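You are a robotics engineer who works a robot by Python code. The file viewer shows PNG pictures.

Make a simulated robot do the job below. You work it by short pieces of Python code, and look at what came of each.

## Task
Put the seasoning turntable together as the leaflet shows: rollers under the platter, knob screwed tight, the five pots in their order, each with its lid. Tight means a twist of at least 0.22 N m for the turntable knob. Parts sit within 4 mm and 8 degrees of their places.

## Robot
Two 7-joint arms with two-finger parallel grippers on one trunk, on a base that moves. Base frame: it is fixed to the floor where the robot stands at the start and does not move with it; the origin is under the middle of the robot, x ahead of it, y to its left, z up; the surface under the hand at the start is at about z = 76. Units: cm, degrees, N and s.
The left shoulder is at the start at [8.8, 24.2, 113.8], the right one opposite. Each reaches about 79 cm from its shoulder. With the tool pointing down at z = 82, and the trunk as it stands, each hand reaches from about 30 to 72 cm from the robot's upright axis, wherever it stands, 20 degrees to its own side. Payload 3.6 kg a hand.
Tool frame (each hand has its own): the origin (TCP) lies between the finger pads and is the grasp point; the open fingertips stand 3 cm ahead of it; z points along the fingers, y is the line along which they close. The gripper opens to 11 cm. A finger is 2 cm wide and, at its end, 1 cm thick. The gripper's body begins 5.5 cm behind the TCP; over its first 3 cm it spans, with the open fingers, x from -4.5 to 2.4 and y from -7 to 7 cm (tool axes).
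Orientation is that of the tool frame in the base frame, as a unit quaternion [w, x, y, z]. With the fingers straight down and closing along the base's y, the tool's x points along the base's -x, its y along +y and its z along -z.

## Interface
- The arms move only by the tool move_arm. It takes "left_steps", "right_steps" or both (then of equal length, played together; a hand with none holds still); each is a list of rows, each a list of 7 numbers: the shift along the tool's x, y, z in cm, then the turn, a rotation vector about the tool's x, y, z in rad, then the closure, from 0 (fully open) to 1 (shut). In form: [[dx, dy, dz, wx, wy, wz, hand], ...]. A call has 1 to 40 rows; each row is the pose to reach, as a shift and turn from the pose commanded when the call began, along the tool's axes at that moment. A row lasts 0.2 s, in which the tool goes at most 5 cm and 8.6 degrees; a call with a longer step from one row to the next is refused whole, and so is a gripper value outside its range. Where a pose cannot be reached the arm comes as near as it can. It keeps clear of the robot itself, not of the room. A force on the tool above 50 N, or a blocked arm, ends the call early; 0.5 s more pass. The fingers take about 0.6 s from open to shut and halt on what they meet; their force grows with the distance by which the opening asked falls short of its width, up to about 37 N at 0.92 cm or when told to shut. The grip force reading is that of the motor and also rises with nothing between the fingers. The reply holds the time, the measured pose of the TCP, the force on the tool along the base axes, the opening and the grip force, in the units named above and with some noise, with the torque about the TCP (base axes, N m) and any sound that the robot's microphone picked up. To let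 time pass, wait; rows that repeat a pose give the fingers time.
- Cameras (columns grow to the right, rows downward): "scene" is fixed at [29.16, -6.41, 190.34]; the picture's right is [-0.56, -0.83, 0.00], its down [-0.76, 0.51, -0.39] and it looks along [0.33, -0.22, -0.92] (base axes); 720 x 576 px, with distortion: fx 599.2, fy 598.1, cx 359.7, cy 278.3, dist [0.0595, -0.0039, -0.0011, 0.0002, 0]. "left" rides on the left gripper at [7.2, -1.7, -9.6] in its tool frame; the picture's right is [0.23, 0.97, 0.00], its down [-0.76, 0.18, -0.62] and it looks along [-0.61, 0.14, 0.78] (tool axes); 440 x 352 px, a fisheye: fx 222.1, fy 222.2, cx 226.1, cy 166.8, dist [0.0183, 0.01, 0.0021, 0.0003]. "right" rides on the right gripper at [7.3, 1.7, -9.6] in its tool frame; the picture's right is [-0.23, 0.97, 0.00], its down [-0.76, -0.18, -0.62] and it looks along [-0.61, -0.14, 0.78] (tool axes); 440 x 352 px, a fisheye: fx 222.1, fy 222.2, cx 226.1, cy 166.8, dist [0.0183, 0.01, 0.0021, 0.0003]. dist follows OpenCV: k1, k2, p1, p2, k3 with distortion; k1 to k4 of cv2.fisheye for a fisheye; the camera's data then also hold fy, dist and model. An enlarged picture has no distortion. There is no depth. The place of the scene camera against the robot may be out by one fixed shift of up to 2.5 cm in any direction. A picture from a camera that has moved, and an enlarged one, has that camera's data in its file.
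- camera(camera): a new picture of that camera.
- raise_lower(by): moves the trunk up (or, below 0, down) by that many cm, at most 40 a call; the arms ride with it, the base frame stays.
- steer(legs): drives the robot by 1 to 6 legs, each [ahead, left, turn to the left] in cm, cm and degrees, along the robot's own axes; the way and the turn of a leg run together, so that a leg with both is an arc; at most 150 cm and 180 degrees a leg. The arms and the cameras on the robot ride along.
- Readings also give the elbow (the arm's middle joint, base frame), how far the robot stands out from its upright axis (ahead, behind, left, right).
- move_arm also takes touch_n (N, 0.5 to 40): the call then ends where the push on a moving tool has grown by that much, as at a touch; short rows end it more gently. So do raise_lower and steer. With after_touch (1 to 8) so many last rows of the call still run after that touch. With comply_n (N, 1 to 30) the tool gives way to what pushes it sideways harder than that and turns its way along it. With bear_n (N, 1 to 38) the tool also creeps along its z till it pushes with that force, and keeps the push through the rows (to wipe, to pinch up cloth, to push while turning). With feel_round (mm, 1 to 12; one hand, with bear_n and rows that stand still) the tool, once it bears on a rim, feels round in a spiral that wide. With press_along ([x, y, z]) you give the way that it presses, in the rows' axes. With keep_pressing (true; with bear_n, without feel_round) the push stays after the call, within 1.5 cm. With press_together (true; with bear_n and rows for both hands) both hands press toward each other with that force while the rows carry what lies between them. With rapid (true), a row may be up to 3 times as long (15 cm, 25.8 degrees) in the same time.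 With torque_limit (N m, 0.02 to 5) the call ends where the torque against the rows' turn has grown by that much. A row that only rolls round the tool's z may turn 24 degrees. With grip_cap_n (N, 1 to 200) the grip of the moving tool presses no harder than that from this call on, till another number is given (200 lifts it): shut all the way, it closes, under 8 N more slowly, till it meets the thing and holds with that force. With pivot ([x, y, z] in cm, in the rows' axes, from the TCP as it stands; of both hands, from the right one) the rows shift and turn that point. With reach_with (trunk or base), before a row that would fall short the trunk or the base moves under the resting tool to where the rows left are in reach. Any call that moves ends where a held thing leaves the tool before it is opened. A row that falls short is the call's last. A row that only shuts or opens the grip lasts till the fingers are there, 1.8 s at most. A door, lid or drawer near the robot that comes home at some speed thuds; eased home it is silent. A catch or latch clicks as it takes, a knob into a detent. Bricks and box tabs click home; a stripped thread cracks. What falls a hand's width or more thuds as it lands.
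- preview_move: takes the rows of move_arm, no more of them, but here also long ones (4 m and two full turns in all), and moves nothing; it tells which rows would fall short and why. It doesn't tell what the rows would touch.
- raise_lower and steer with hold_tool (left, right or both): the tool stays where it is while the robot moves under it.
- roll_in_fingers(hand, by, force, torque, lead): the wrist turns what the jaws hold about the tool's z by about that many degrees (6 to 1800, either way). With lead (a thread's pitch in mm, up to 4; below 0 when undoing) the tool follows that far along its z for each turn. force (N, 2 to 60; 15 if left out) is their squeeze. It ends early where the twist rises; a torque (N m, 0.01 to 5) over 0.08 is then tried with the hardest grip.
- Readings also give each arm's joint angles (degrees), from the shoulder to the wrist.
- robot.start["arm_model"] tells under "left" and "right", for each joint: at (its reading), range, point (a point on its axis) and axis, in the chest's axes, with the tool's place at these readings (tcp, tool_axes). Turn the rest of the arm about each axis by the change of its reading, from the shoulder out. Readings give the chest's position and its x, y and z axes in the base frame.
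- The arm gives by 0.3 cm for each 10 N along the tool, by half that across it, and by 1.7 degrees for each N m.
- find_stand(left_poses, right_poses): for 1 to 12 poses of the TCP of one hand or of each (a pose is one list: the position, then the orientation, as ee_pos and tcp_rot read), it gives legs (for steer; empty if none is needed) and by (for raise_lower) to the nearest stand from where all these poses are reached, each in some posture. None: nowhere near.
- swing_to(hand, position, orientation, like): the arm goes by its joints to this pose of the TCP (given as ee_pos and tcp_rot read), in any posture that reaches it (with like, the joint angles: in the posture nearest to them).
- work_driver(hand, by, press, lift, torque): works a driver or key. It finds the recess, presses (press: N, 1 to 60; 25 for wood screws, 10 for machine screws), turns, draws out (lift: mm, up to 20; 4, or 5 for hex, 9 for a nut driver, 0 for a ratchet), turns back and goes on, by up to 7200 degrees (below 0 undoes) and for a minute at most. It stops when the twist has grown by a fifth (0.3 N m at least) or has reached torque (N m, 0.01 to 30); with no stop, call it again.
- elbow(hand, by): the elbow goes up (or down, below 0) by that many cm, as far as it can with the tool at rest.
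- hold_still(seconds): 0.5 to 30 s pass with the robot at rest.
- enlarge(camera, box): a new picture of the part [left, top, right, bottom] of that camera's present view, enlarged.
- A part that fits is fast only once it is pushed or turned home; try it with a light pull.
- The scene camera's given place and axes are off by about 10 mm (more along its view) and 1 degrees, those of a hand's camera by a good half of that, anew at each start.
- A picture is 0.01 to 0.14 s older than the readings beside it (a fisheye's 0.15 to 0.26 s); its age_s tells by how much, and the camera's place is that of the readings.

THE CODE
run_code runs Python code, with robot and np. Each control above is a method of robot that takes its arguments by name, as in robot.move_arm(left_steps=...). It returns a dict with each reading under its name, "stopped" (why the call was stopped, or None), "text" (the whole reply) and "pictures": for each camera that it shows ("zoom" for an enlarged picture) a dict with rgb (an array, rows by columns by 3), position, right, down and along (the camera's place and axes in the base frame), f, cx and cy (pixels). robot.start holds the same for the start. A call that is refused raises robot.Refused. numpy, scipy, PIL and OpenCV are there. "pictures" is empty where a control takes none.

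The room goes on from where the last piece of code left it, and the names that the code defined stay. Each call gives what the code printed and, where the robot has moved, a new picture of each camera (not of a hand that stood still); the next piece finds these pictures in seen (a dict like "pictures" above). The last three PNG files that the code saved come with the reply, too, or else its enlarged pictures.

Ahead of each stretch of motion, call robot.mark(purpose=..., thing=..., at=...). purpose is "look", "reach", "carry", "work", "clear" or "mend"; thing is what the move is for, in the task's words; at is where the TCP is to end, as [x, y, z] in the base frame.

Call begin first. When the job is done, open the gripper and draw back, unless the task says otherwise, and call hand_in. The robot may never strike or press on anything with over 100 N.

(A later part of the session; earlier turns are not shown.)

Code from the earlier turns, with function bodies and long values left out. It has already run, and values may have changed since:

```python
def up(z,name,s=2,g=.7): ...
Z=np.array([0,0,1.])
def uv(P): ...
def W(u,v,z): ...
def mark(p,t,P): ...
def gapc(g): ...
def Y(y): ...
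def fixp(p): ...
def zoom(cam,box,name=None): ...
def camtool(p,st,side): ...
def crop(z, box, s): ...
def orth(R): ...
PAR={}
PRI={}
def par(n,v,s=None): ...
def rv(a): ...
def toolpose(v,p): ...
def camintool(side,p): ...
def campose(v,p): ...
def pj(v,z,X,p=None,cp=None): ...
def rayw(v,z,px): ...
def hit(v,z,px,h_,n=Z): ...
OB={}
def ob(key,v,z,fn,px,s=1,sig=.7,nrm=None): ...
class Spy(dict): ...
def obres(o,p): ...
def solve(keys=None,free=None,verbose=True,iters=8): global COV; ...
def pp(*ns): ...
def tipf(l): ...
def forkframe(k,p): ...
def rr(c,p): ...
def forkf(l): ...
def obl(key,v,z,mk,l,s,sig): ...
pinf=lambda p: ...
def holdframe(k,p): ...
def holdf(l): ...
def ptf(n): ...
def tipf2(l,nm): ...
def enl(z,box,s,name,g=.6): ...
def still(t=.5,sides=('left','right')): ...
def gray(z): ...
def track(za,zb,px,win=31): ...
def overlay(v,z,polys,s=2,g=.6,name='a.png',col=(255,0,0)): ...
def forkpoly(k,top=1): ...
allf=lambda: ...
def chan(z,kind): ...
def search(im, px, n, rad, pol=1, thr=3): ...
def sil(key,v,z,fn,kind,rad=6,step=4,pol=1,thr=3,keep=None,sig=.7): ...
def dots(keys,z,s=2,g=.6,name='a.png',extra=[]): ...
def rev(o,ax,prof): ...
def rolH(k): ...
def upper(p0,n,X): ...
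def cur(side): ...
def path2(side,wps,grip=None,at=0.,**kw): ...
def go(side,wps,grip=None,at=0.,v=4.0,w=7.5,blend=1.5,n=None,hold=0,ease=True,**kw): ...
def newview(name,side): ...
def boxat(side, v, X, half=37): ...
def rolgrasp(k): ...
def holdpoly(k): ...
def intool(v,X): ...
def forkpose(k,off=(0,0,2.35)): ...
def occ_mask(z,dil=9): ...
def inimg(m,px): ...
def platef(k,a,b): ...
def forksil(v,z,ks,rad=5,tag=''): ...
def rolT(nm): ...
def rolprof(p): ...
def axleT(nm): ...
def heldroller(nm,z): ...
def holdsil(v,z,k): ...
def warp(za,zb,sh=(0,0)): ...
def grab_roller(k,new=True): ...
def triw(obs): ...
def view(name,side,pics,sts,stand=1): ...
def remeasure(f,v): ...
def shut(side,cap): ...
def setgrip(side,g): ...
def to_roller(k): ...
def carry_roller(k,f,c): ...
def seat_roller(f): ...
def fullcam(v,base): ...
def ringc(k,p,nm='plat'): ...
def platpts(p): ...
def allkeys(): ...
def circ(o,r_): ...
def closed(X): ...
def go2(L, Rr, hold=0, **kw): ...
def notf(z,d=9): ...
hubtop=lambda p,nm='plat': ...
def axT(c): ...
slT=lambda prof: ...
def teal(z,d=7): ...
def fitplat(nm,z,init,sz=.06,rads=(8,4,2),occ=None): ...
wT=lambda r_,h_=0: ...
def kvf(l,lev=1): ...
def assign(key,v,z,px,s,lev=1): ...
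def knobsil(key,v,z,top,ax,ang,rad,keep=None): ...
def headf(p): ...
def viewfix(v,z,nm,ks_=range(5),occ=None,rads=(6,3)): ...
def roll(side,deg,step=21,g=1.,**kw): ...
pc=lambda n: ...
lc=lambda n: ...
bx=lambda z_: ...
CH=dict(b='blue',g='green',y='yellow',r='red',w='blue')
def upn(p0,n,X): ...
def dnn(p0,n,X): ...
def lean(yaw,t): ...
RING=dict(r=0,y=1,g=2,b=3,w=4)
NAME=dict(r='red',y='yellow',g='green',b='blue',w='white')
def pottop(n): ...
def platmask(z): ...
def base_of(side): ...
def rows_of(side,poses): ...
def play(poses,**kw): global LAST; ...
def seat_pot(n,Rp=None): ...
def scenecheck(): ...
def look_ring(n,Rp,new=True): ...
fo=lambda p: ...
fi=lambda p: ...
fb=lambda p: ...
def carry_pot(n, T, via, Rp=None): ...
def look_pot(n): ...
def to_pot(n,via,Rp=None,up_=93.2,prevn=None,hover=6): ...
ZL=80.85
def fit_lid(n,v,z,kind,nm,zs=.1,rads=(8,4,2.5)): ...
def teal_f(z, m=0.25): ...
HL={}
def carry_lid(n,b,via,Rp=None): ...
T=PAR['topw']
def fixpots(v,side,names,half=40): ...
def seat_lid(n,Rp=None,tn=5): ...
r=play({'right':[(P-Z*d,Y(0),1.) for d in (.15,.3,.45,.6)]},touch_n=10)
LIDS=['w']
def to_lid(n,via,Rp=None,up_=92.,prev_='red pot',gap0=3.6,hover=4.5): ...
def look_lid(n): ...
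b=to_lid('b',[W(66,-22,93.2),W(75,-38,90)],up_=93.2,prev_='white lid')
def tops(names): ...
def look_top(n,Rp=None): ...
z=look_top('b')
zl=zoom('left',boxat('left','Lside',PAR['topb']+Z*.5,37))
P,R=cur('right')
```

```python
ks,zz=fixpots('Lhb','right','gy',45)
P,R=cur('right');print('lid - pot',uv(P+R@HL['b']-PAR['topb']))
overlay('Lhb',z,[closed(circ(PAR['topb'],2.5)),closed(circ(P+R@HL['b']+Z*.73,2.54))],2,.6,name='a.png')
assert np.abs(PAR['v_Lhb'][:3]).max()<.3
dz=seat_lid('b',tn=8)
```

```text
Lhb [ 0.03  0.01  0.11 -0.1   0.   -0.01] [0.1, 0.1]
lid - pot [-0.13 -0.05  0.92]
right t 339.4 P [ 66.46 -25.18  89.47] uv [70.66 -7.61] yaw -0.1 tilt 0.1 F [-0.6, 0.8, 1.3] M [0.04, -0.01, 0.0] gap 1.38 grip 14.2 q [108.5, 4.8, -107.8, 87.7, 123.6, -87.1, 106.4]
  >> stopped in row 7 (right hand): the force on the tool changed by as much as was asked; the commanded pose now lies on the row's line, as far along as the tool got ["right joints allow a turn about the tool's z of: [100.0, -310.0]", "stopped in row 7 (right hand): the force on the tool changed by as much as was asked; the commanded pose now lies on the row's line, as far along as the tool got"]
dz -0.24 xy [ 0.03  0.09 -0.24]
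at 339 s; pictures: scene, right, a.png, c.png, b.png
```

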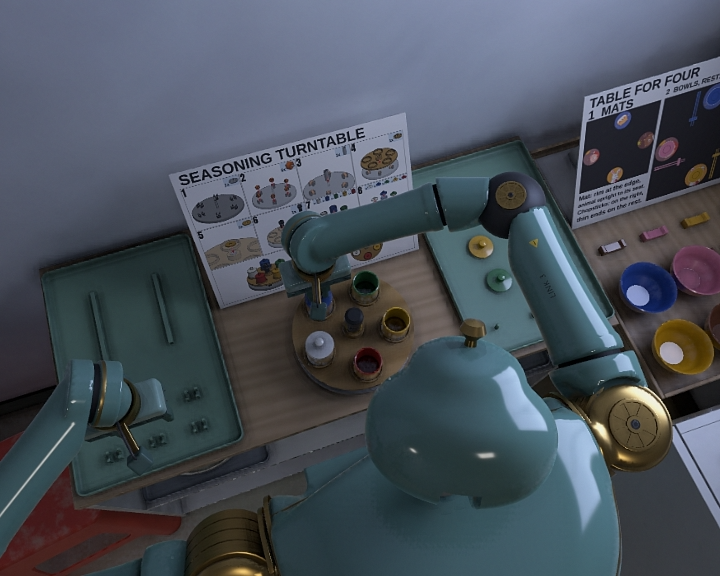

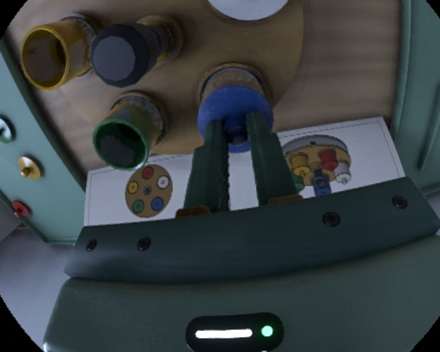

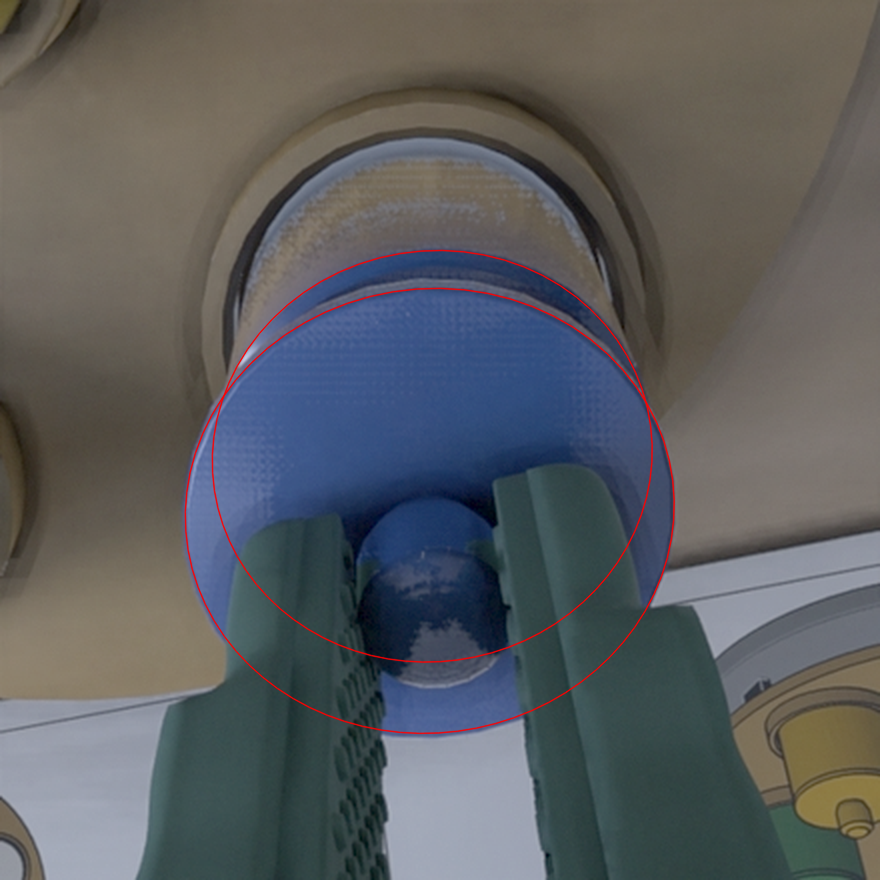

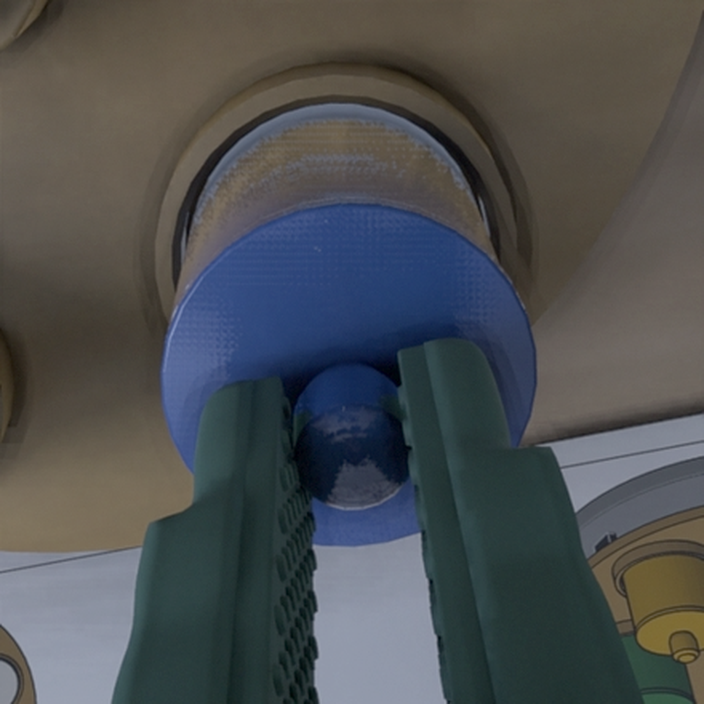

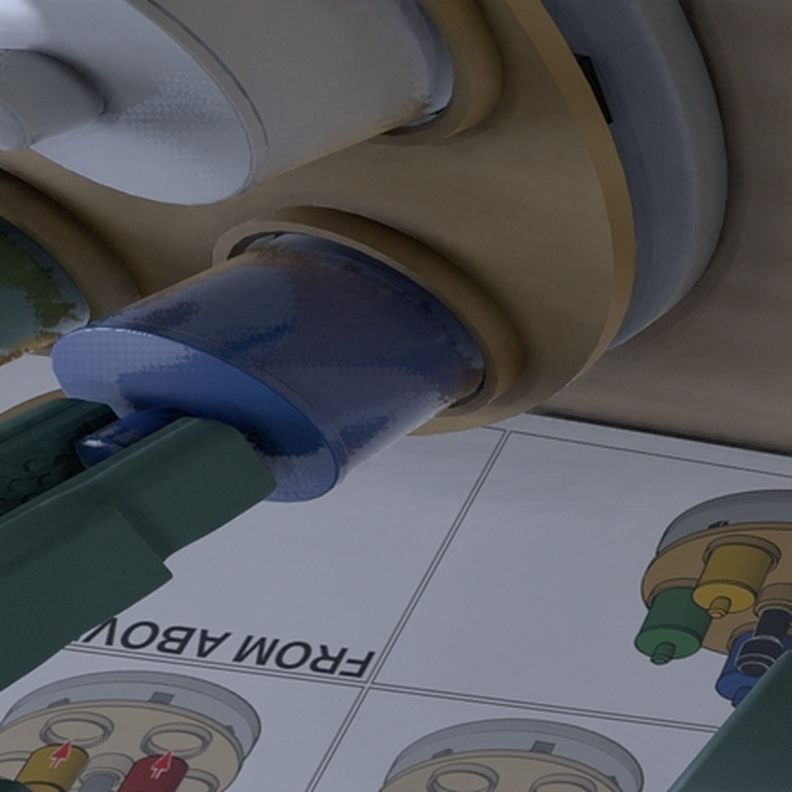

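```python
LIDS.append('b')
b=to_lid('g',[W(70,-22,92.3),W(66.3,-40,88)],up_=92.3,prev_='blue lid')
print(b);tops('gyr');
```

```text
right t 340.0 P [ 66.43 -25.27  89.51] uv [70.65 -7.71] yaw -0.1 tilt 0.0 F [-0.6, 0.6, -0.1] M [-0.01, -0.05, 0.01] gap 3.57 grip 0.0 q [108.5, 4.9, -107.9, 88.0, 123.5, -87.0, 106.5]
  >> None ["right joints allow a turn about the tool's z of: [100.0, -310.0]"]
right t 343.2 P [ 52.36 -59.3   80.88] uv [ 65.62 -44.19] yaw -0.1 tilt 0.0 F [0.9, -0.1, -0.6] M [0.01, 0.01, -0.01] gap 3.57 grip 0.0 q [99.8, 67.4, -114.7, 114.9, 100.3, -79.0, 72.9]
  >> None ["right joints allow a turn about the tool's z of: [100.0, -240.0]"]
landed [ 0.01 -0.12  0.03]
right t 344.8 P [ 52.33 -59.26  80.91] uv [ 65.58 -44.16] yaw 0.0 tilt 0.2 F [-0.6, 0.5, 1.2] M [-0.01, 0.02, -0.02] gap 1.4 grip 13.9 q [99.8, 67.5, -114.6, 115.0, 100.4, -79.1, 72.9]
  >> None ["right joints allow a turn about the tool's z of: [100.0, -240.0]"]
lid [-0.14 -0.08  0.13] in tool [0.07 0.   3.7 ] rms 0.2
[0.07 0.   4.53]
g moved [ 0.01  0.01 -0.  ] 0.1
y moved [ 0.01  0.   -0.  ] 0.2
r moved [ 0.  0. -0.] 0.1
at 345 s; pictures: scene, right, a.png
```

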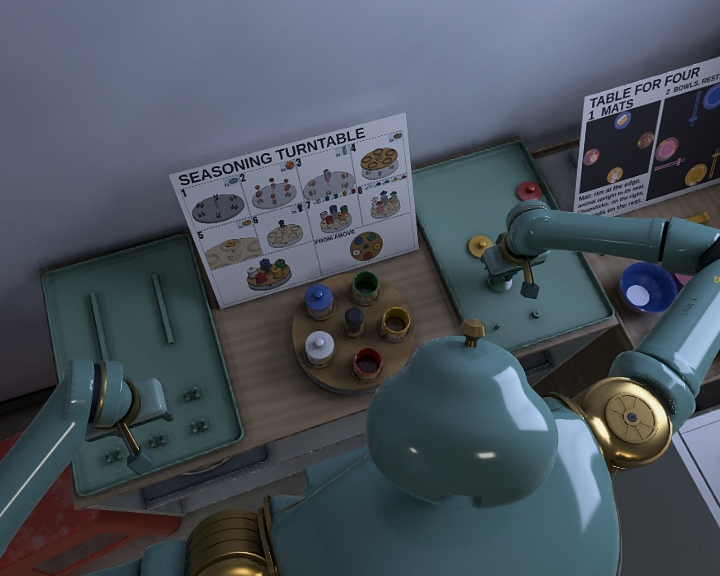

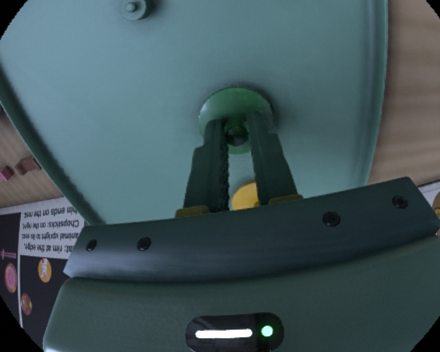

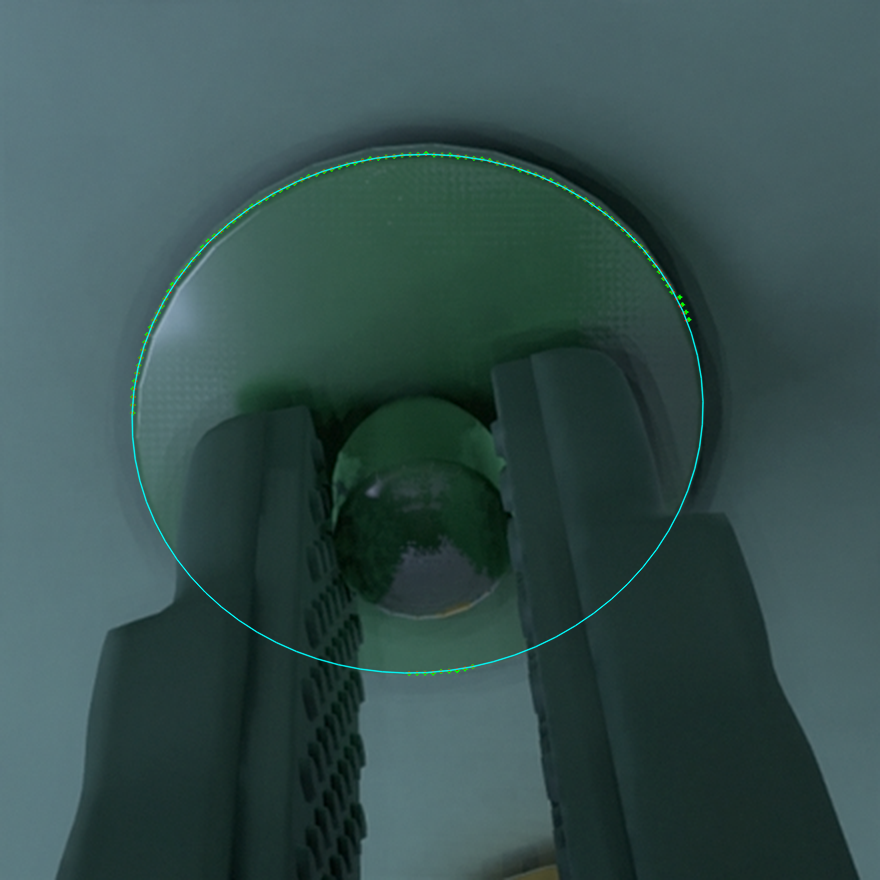

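```python
carry_lid('g',[.04,0,4.47],[W(66.3,-40,88),W(70,-25,93.3)])
z=look_top('g')
ks,zz=fixpots('Lhg','right','y',45)
P,R=cur('right');print('lid - pot',uv(P+R@HL['g']-PAR['topg']))
overlay('Lhg',z,[closed(circ(PAR['topg'],2.5)),closed(circ(P+R@HL['g']+Z*.73,2.54))],2,.6,name='a.png')
```

```text
right t 347.7 P [ 63.99 -33.92  90.74] uv [ 70.47 -16.69] yaw 0.0 tilt 0.2 F [-0.2, 0.4, -0.1] M [0.0, -0.03, -0.01] gap 1.4 grip 14.2 q [110.9, 21.0, -108.4, 101.4, 122.0, -87.7, 104.0]
  >> None ["right joints allow a turn about the tool's z of: [100.0, -310.0]"]
lid - pot [-0.08  0.15  0.76]
Lhg [ 0.05  0.04  0.13 -0.02  0.06 -0.01] [0.1]
lid - pot [-0.04  0.2   0.88]
at 348 s; pictures: scene, right, a.png
```

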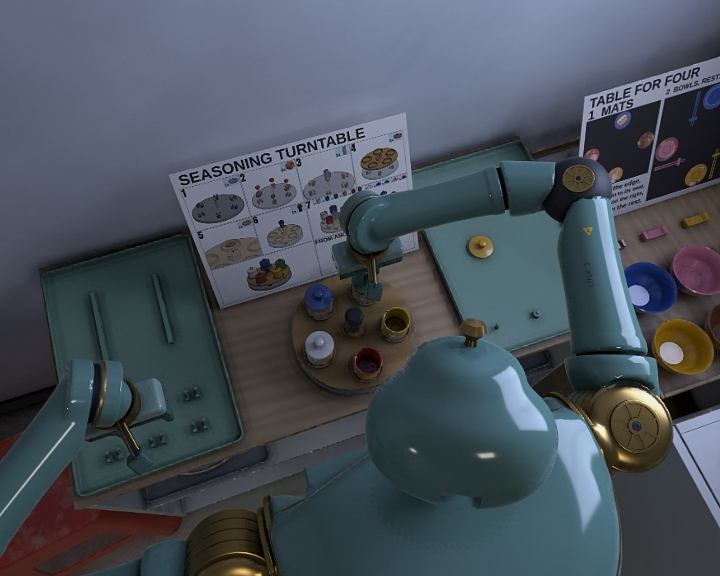

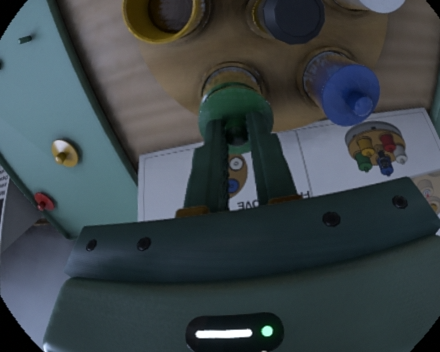

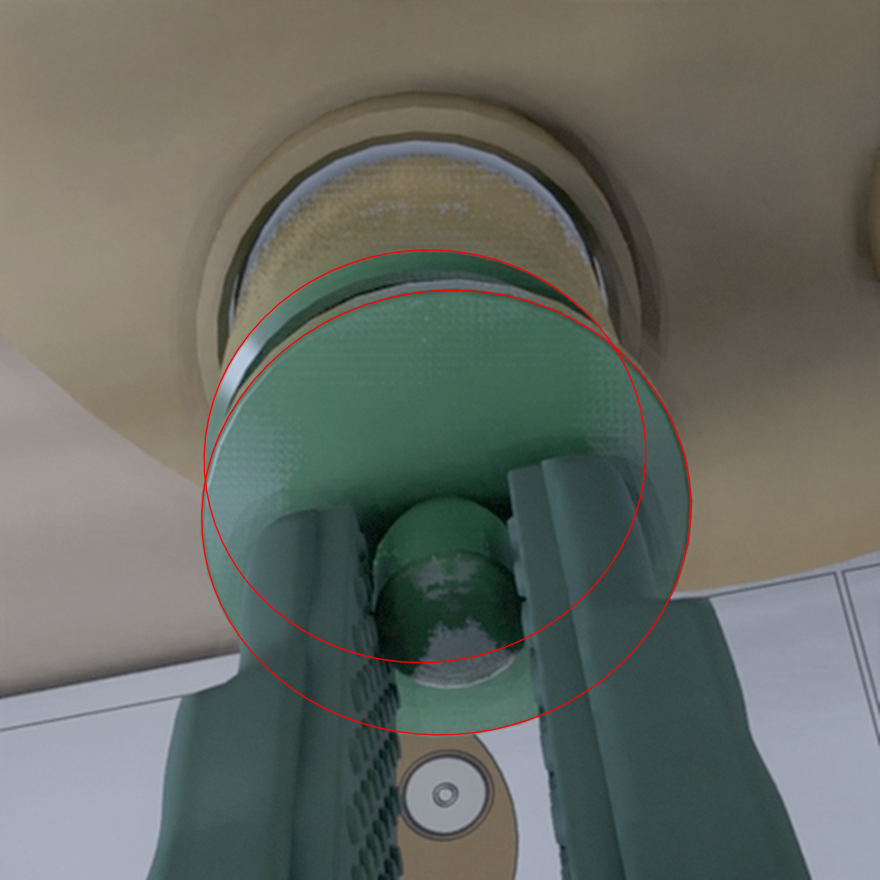

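```python
PLUG=.45
dz=seat_lid('g',tn=8)
```

```text
right t 349.8 P [ 63.97 -34.17  89.65] uv [ 70.52 -16.94] yaw 0.0 tilt 0.2 F [0.7, -0.1, 1.4] M [0.05, -0.05, -0.03] gap 1.4 grip 13.5 q [109.4, 21.1, -108.9, 100.9, 120.0, -86.7, 103.5]
  >> stopped in row 7 (right hand): the force on the tool changed by as much as was asked; the commanded pose now lies on the row's line, as far along as the tool got ["right joints allow a turn about the tool's z of: [100.0, -310.0]", "stopped in row 7 (right hand): the force on the tool changed by as much as was asked; the commanded pose now lies on the row's line, as far along as the tool got"]
dz 0.07 xy [-0.02 -0.1   0.07]
at 350 s; pictures: scene, right, c.png, b.png
```

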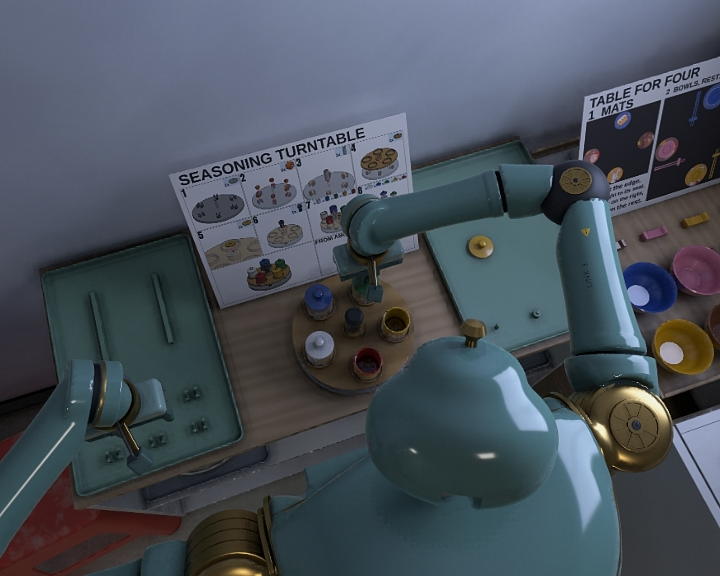

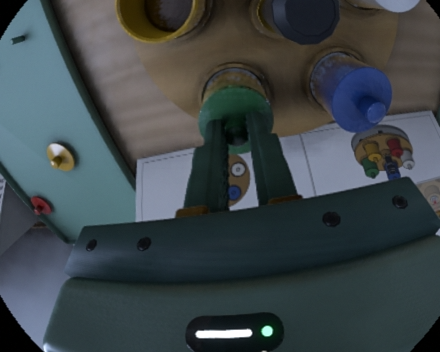

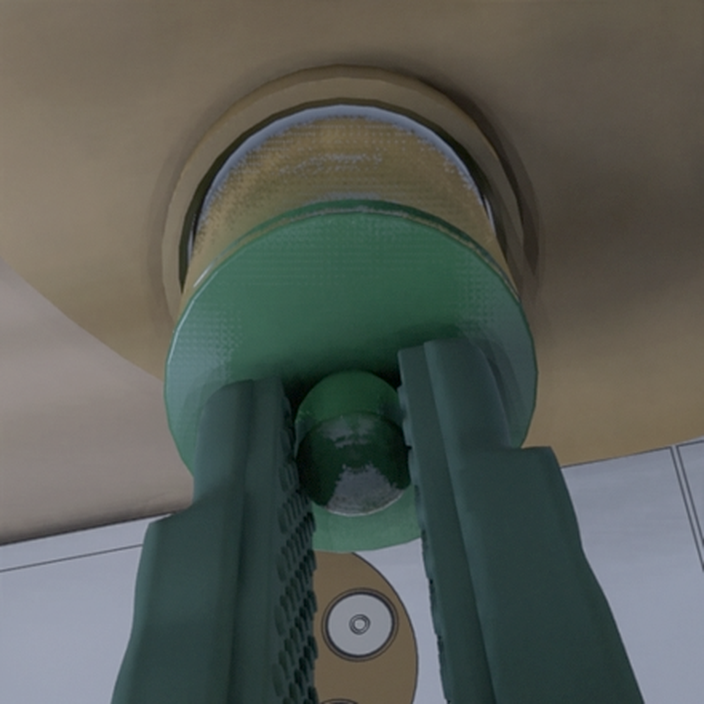

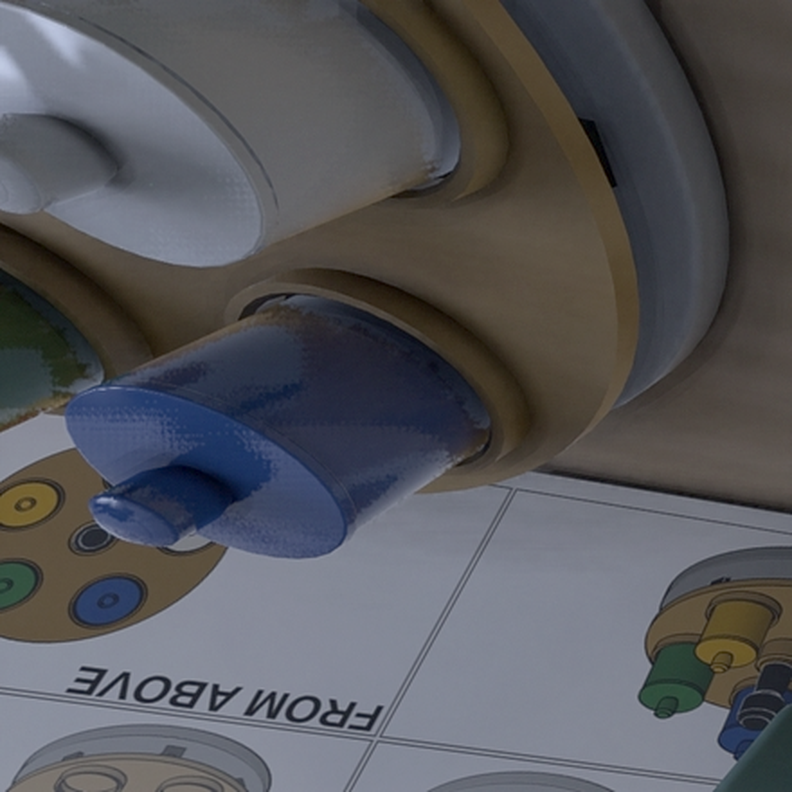

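```python
LIDS.append('g')
b=to_lid('y',[W(71,-26,91.8),W(73.3,-40,87.5)],up_=92.,prev_='green lid')
print(b);zs=tops('yr');up(zs,'b.png',1.5,.7)
```

```text
right t 350.4 P [ 63.97 -34.12  89.6 ] uv [ 70.5  -16.89] yaw 0.0 tilt 0.2 F [0.2, 0.2, 0.1] M [-0.06, 0.02, -0.01] gap 3.57 grip 0.0 q [109.4, 21.2, -109.0, 101.1, 119.9, -86.7, 103.6]
  >> None ["right joints allow a turn about the tool's z of: [100.0, -310.0]"]
right t 352.9 P [ 60.22 -60.83  80.66] uv [ 73.61 -43.69] yaw 0.0 tilt 0.2 F [1.0, -0.5, -0.4] M [0.02, 0.0, 0.0] gap 3.57 grip 0.1 q [96.7, 56.0, -109.0, 95.7, 107.8, -80.2, 64.4]
  >> None ["right joints allow a turn about the tool's z of: [110.0, -240.0]"]
landed [-0.12 -0.13 -0.19]
right t 354.4 P [ 60.29 -60.7   80.79] uv [ 73.64 -43.54] yaw 0.0 tilt 0.1 F [0.5, -0.9, 1.0] M [-0.02, -0.04, -0.03] gap 1.41 grip 13.3 q [96.7, 56.1, -109.0, 96.1, 107.4, -80.1, 64.7]
  >> None ["right joints allow a turn about the tool's z of: [110.0, -240.0]"]
lid [-0.    0.    0.06] in tool [-0.07 -0.    3.59] rms 0.1
[-0.07  0.    4.35]
y moved [-0.01  0.   -0.  ] 0.2
r moved [-0.    0.01 -0.  ] 0.1
at 354 s; pictures: scene, right, a.png, b.png
```

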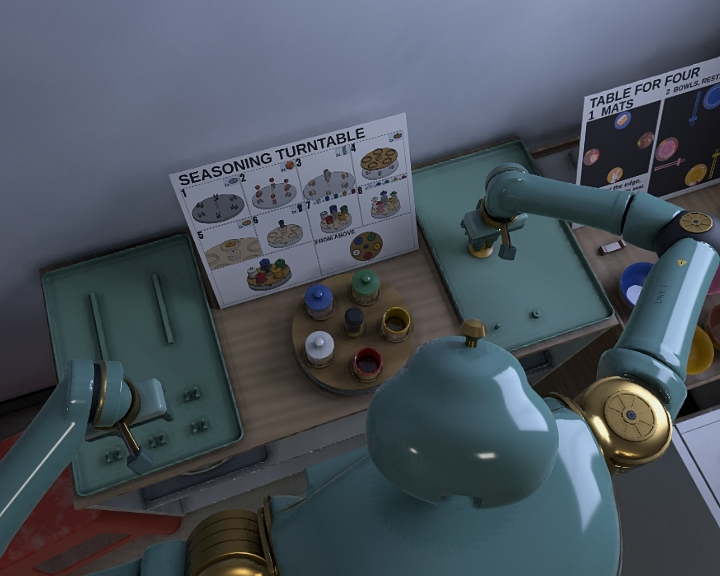

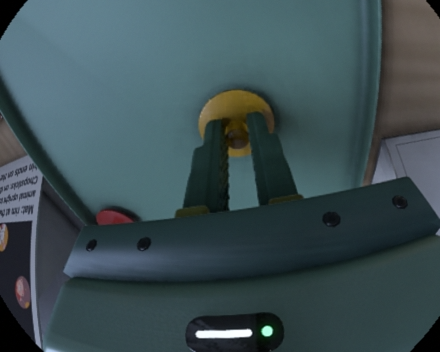

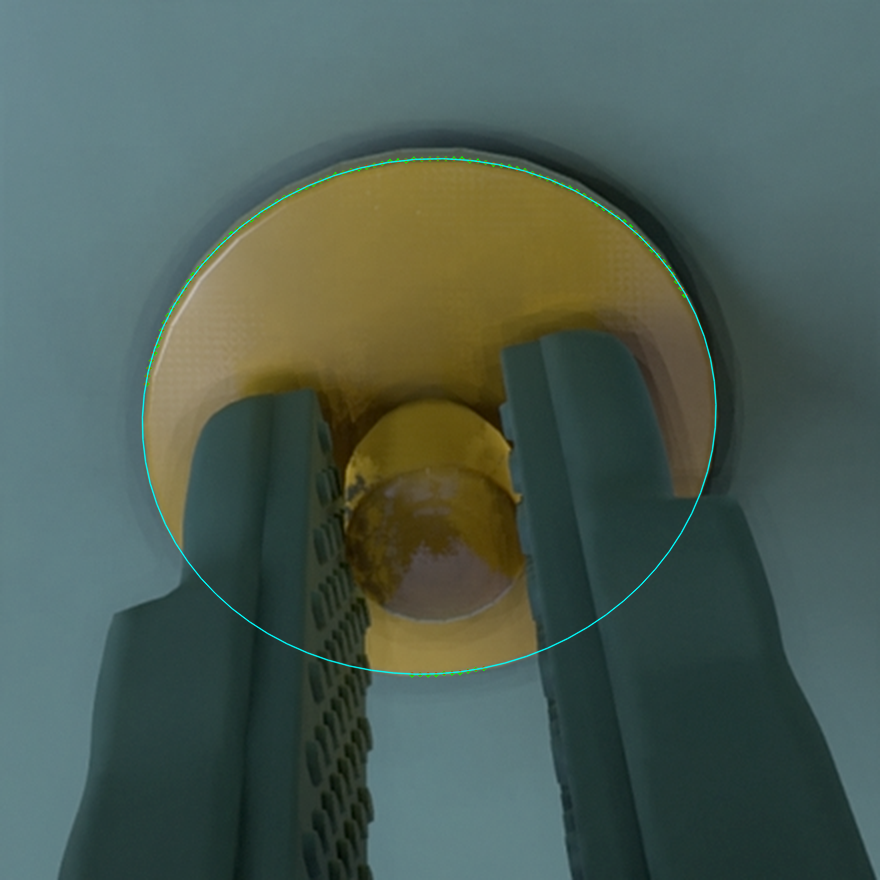

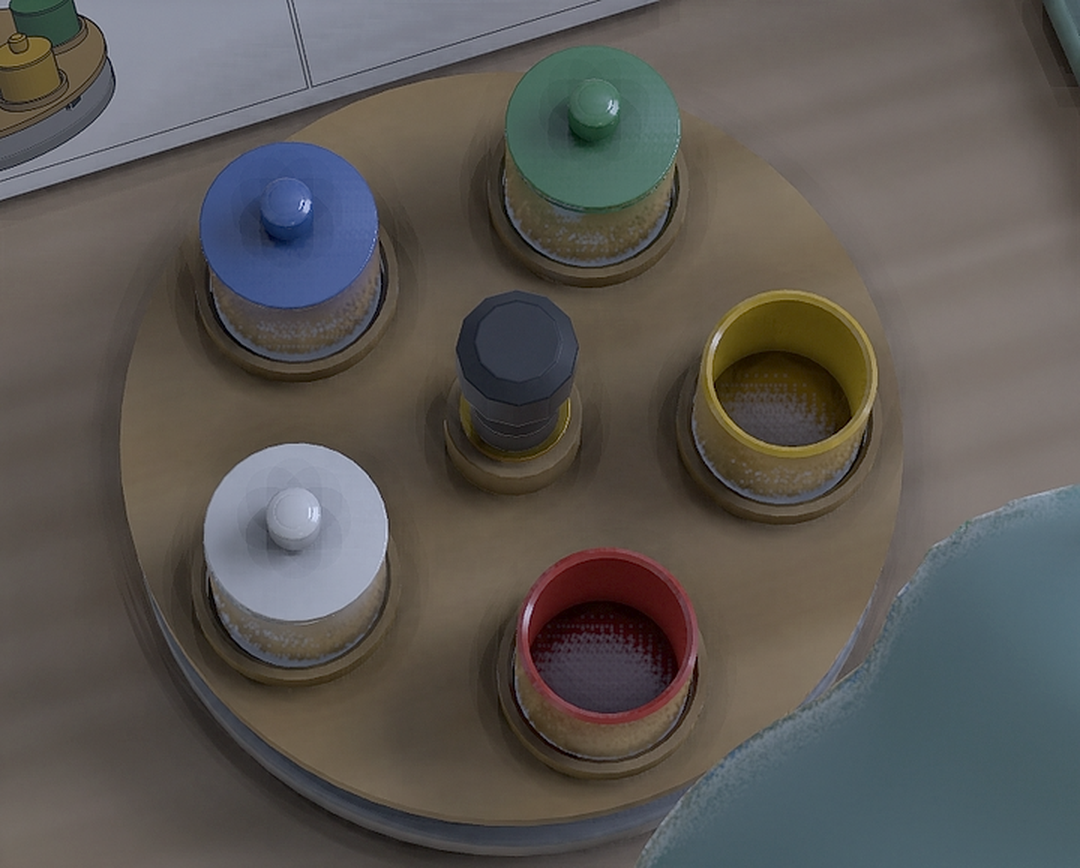

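```python
carry_lid('y',[-.08,0,4.35],[W(71.5,-40,88),W(63.5,-26,93)])
z=look_top('y')
ks,zz=fixpots('Lhy','right','r',48)
P,R=cur('right');print('lid - pot',uv(P+R@HL['y']-PAR['topy']))
overlay('Lhy',z,[closed(circ(PAR['topy'],2.5)),closed(circ(P+R@HL['y']+Z*.73,2.54))],2,.6,name='a.png')
```

```text
right t 357.3 P [ 54.91 -34.74  90.71] uv [ 61.89 -19.78] yaw 0.0 tilt 0.1 F [0.1, -0.3, -0.2] M [-0.02, 0.01, 0.03] gap 1.41 grip 14.1 q [112.2, 29.2, -109.8, 123.6, 115.5, -86.6, 118.3]
  >> None ["right joints allow a turn about the tool's z of: [80.0, -330.0]"]
lid - pot [ 0.2  -0.12  0.76]
Lhy [-0.06 -0.05  0.06  0.03  0.02  0.02] [0.1]
lid - pot [ 0.16 -0.18  0.83]
at 357 s; pictures: scene, right, a.png
```

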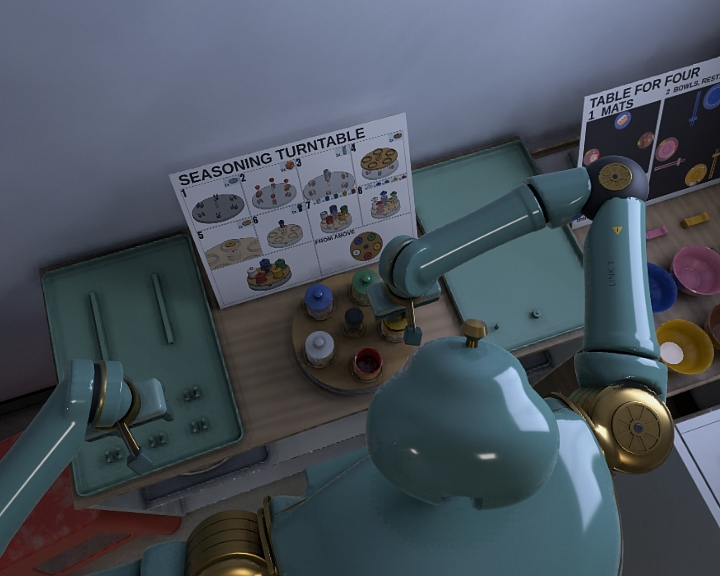

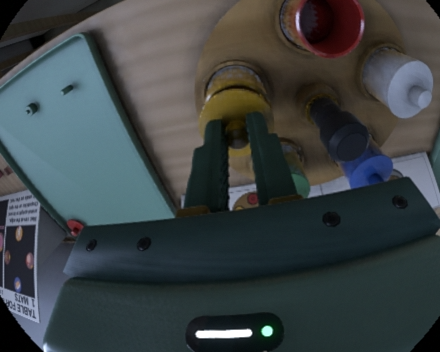

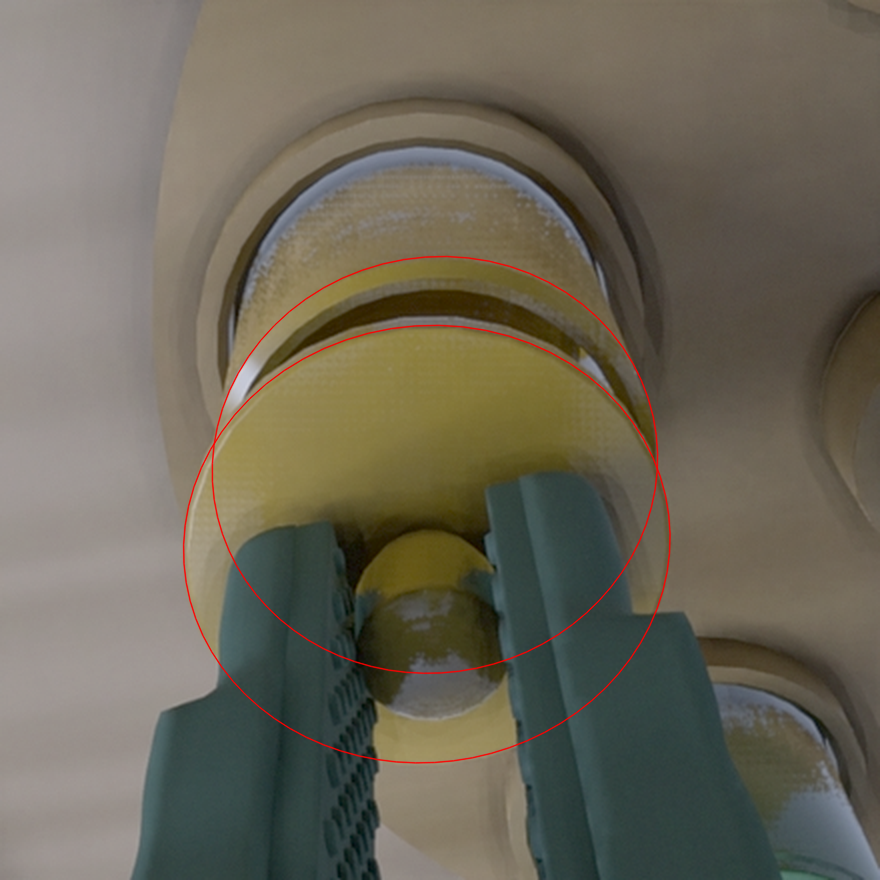

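```python
dz=seat_lid('y',tn=8)
```

```text
right t 359.3 P [ 54.87 -34.41  89.47] uv [ 61.77 -19.47] yaw -0.1 tilt 0.1 F [0.0, -0.1, 2.3] M [-0.07, 0.01, 0.05] gap 1.41 grip 14.3 q [110.7, 28.3, -110.5, 123.2, 113.2, -85.7, 119.0]
  >> stopped in row 7 (right hand): the force on the tool changed by as much as was asked; the commanded pose now lies on the row's line, as far along as the tool got ["right joints allow a turn about the tool's z of: [80.0, -330.0]", "stopped in row 7 (right hand): the force on the tool changed by as much as was asked; the commanded pose now lies on the row's line, as far along as the tool got"]
dz 0.01 xy [0.05 0.23 0.01]
at 359 s; pictures: scene, right, c.png, b.png
```

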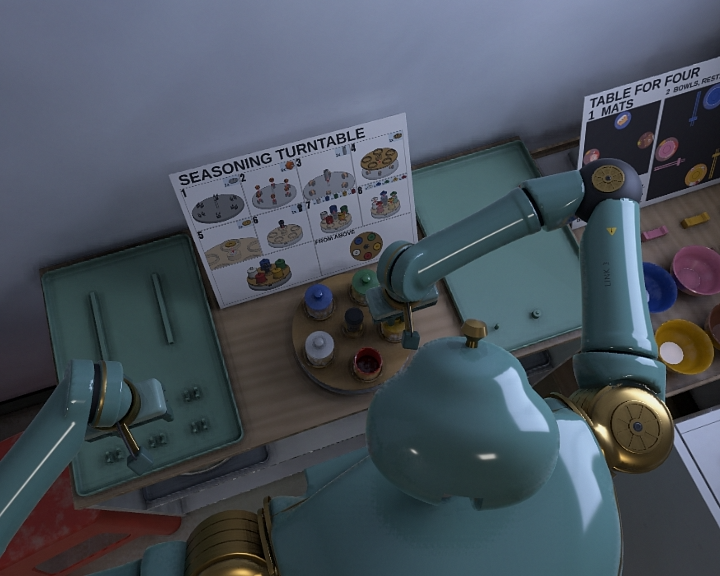

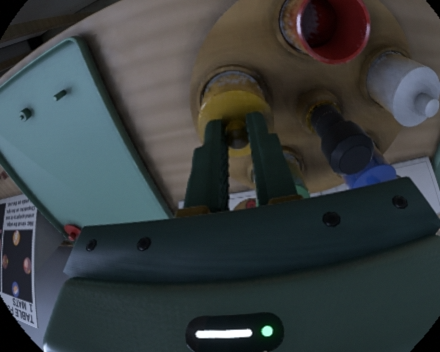

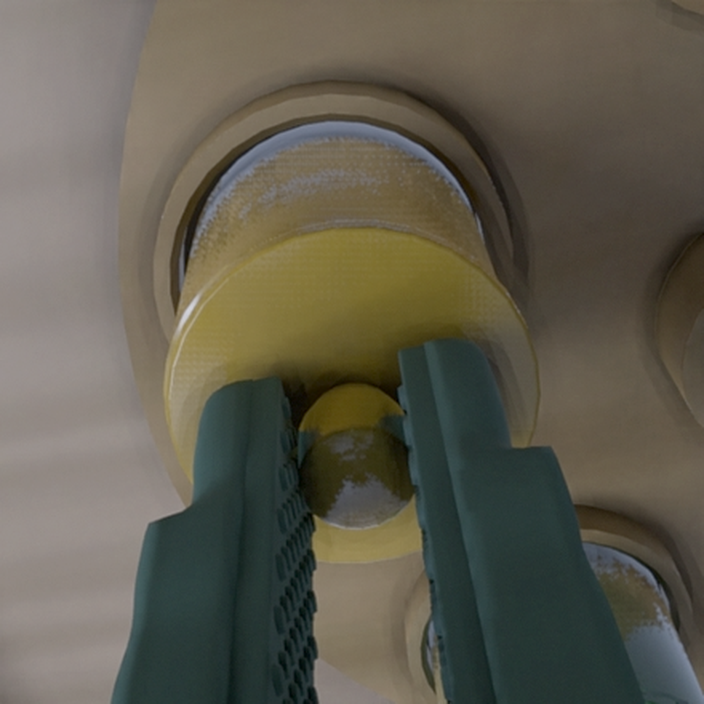

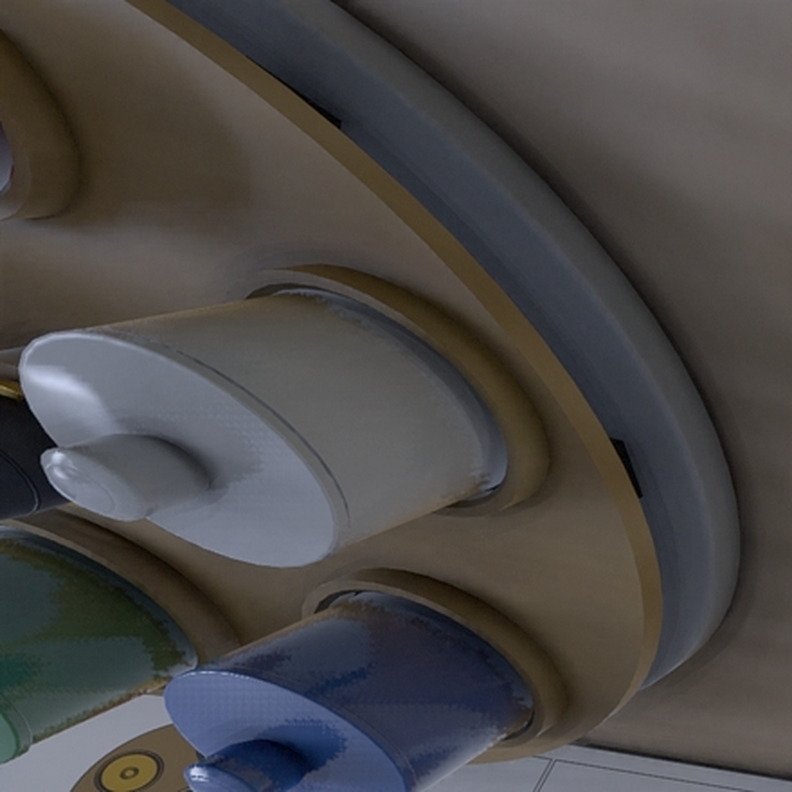

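```python
LIDS.append('y')
b=to_lid('r',[W(65.5,-28,91.8),W(80,-54.5,87.5)],up_=92.,prev_='yellow lid')
print(b);zs=tops('r');up(zs,'b.png',1.5,.7)
```

```text
right t 360.0 P [ 54.63 -34.51  89.42] uv [ 61.56 -19.63] yaw -0.1 tilt 0.1 F [-0.4, -0.3, 0.1] M [-0.01, -0.02, 0.0] gap 3.57 grip 0.1 q [110.8, 28.4, -110.5, 123.4, 113.2, -85.7, 119.1]
  >> None ["right joints allow a turn about the tool's z of: [80.0, -330.0]"]
right t 363.9 P [ 65.09 -77.51  80.88] uv [ 82.53 -58.6 ] yaw 0.0 tilt 0.1 F [-0.5, -0.3, -0.2] M [-0.01, 0.03, 0.0] gap 3.57 grip 0.1 q [89.8, 47.1, -99.3, 46.9, 121.2, -85.3, 24.5]
  >> None ["right joints allow a turn about the tool's z of: [160.0, -200.0]"]
landed [0.07 0.02 0.03]
right t 365.5 P [ 65.12 -77.51  80.88] uv [ 82.56 -58.59] yaw -0.1 tilt 0.2 F [-0.3, -0.1, 0.5] M [0.02, -0.03, -0.03] gap 1.4 grip 14.3 q [89.7, 46.8, -99.2, 46.4, 121.2, -85.6, 24.5]
  >> None ["right joints allow a turn about the tool's z of: [160.0, -200.0]"]
lid [0.02 0.05 0.04] in tool [0.15 0.   3.73] rms 0.1
[0.15 0.   4.47]
r moved [ 0.    0.01 -0.  ] 0.1
at 366 s; pictures: scene, right, a.png, b.png
```

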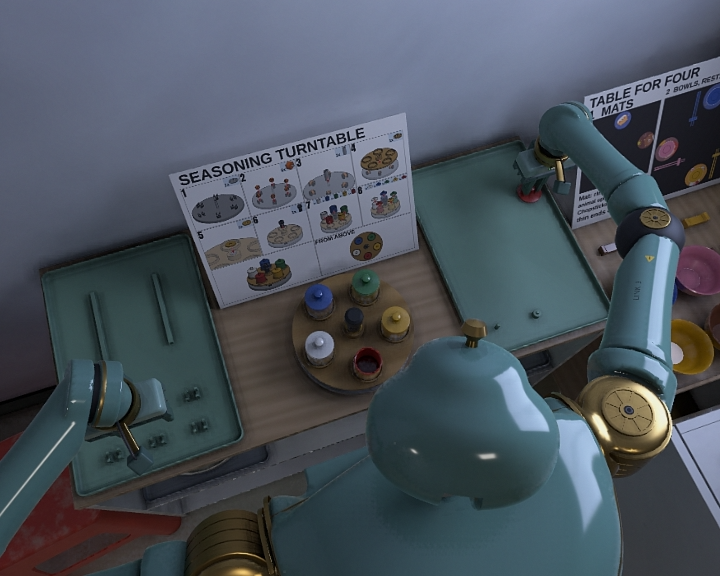

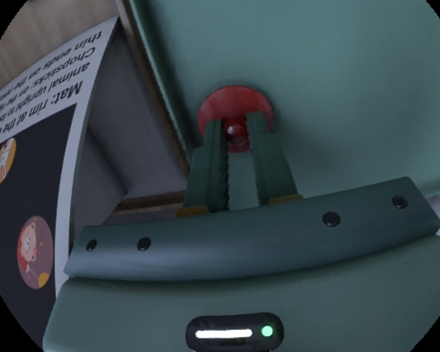

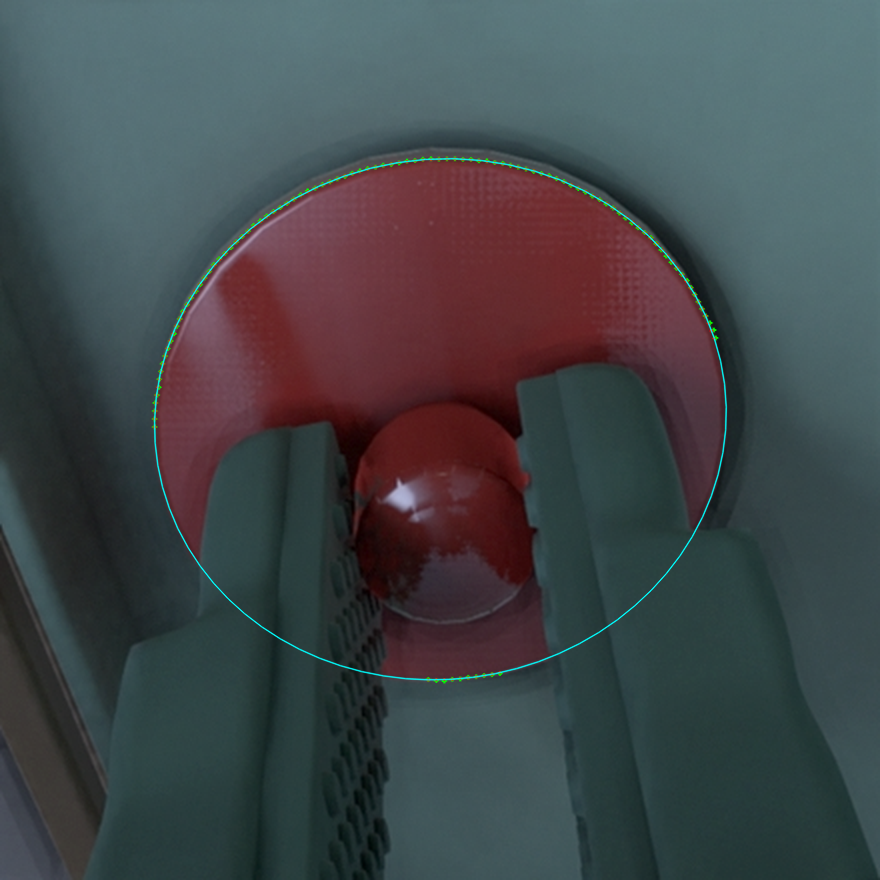

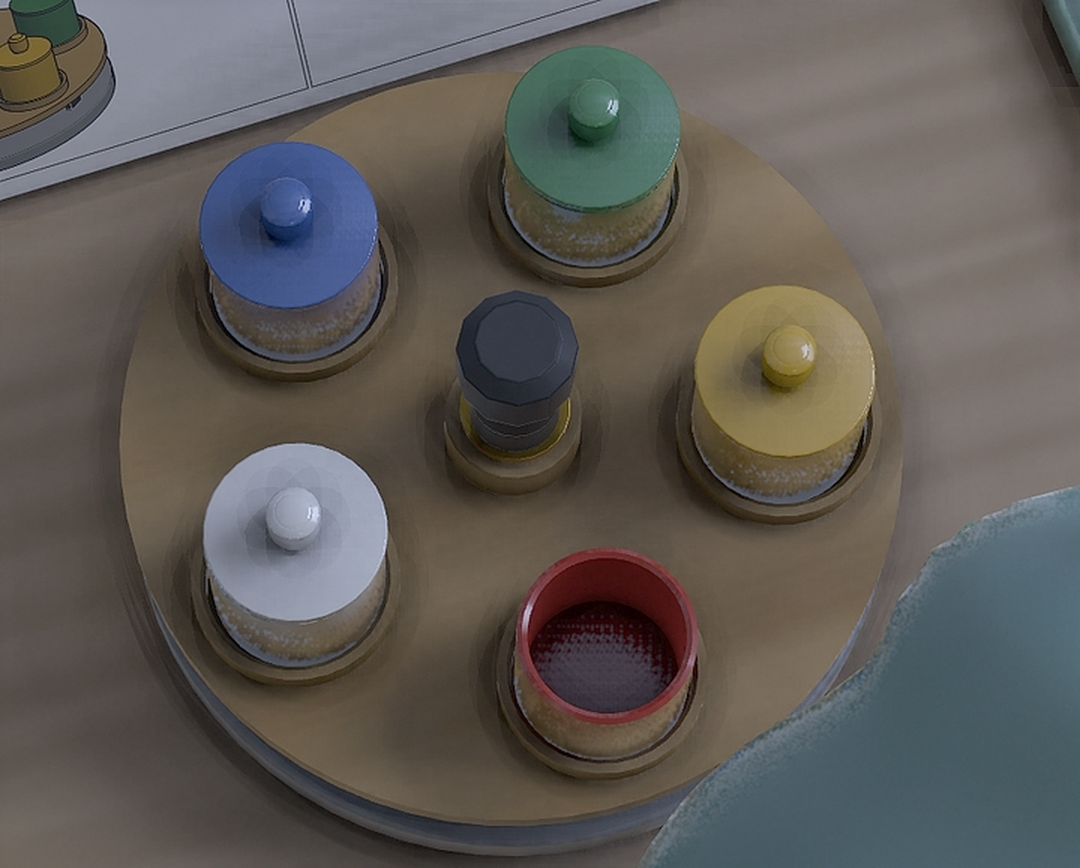

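```python
carry_lid('r',[.14,0,4.47],[W(78,-52.5,88),W(57.5,-25,94)])
z=look_top('r');v='Lhr';Tr=PAR['topr']
for rad in(5,3):
    k=sil('rr',v,z,lambda p:circ(ringc(0,p,'platD'),p['ring'][0]),'gray',rad,4,thr=1.2,keep=lambda p0,n_,X:n_[:,1]<-.1)
print(k,np.mean(obres(OB['rr'],PAR))*OB['rr']['sig'] if k else None)
P,R=cur('right')
dots(['rr'],z,2,.6,name='a.png',extra=[(v,closed(circ(Tr,2.5))),(v,closed(circ(P+R@HL['r']+Z*.73,2.54)))])
```

```text
right t 369.9 P [ 51.36 -26.12  91.  ] uv [ 56.29 -12.33] yaw -0.1 tilt 0.2 F [0.0, -0.3, -0.6] M [0.01, 0.03, -0.01] gap 1.4 grip 13.9 q [113.1, 13.1, -107.8, 124.3, 116.0, -84.5, 133.9]
  >> None ["right joints allow a turn about the tool's z of: [100.0, -340.0]"]
lid - pot [-0.14 -0.08  0.94]
65 -0.31923076923077
at 370 s; pictures: scene, right, a.png
```

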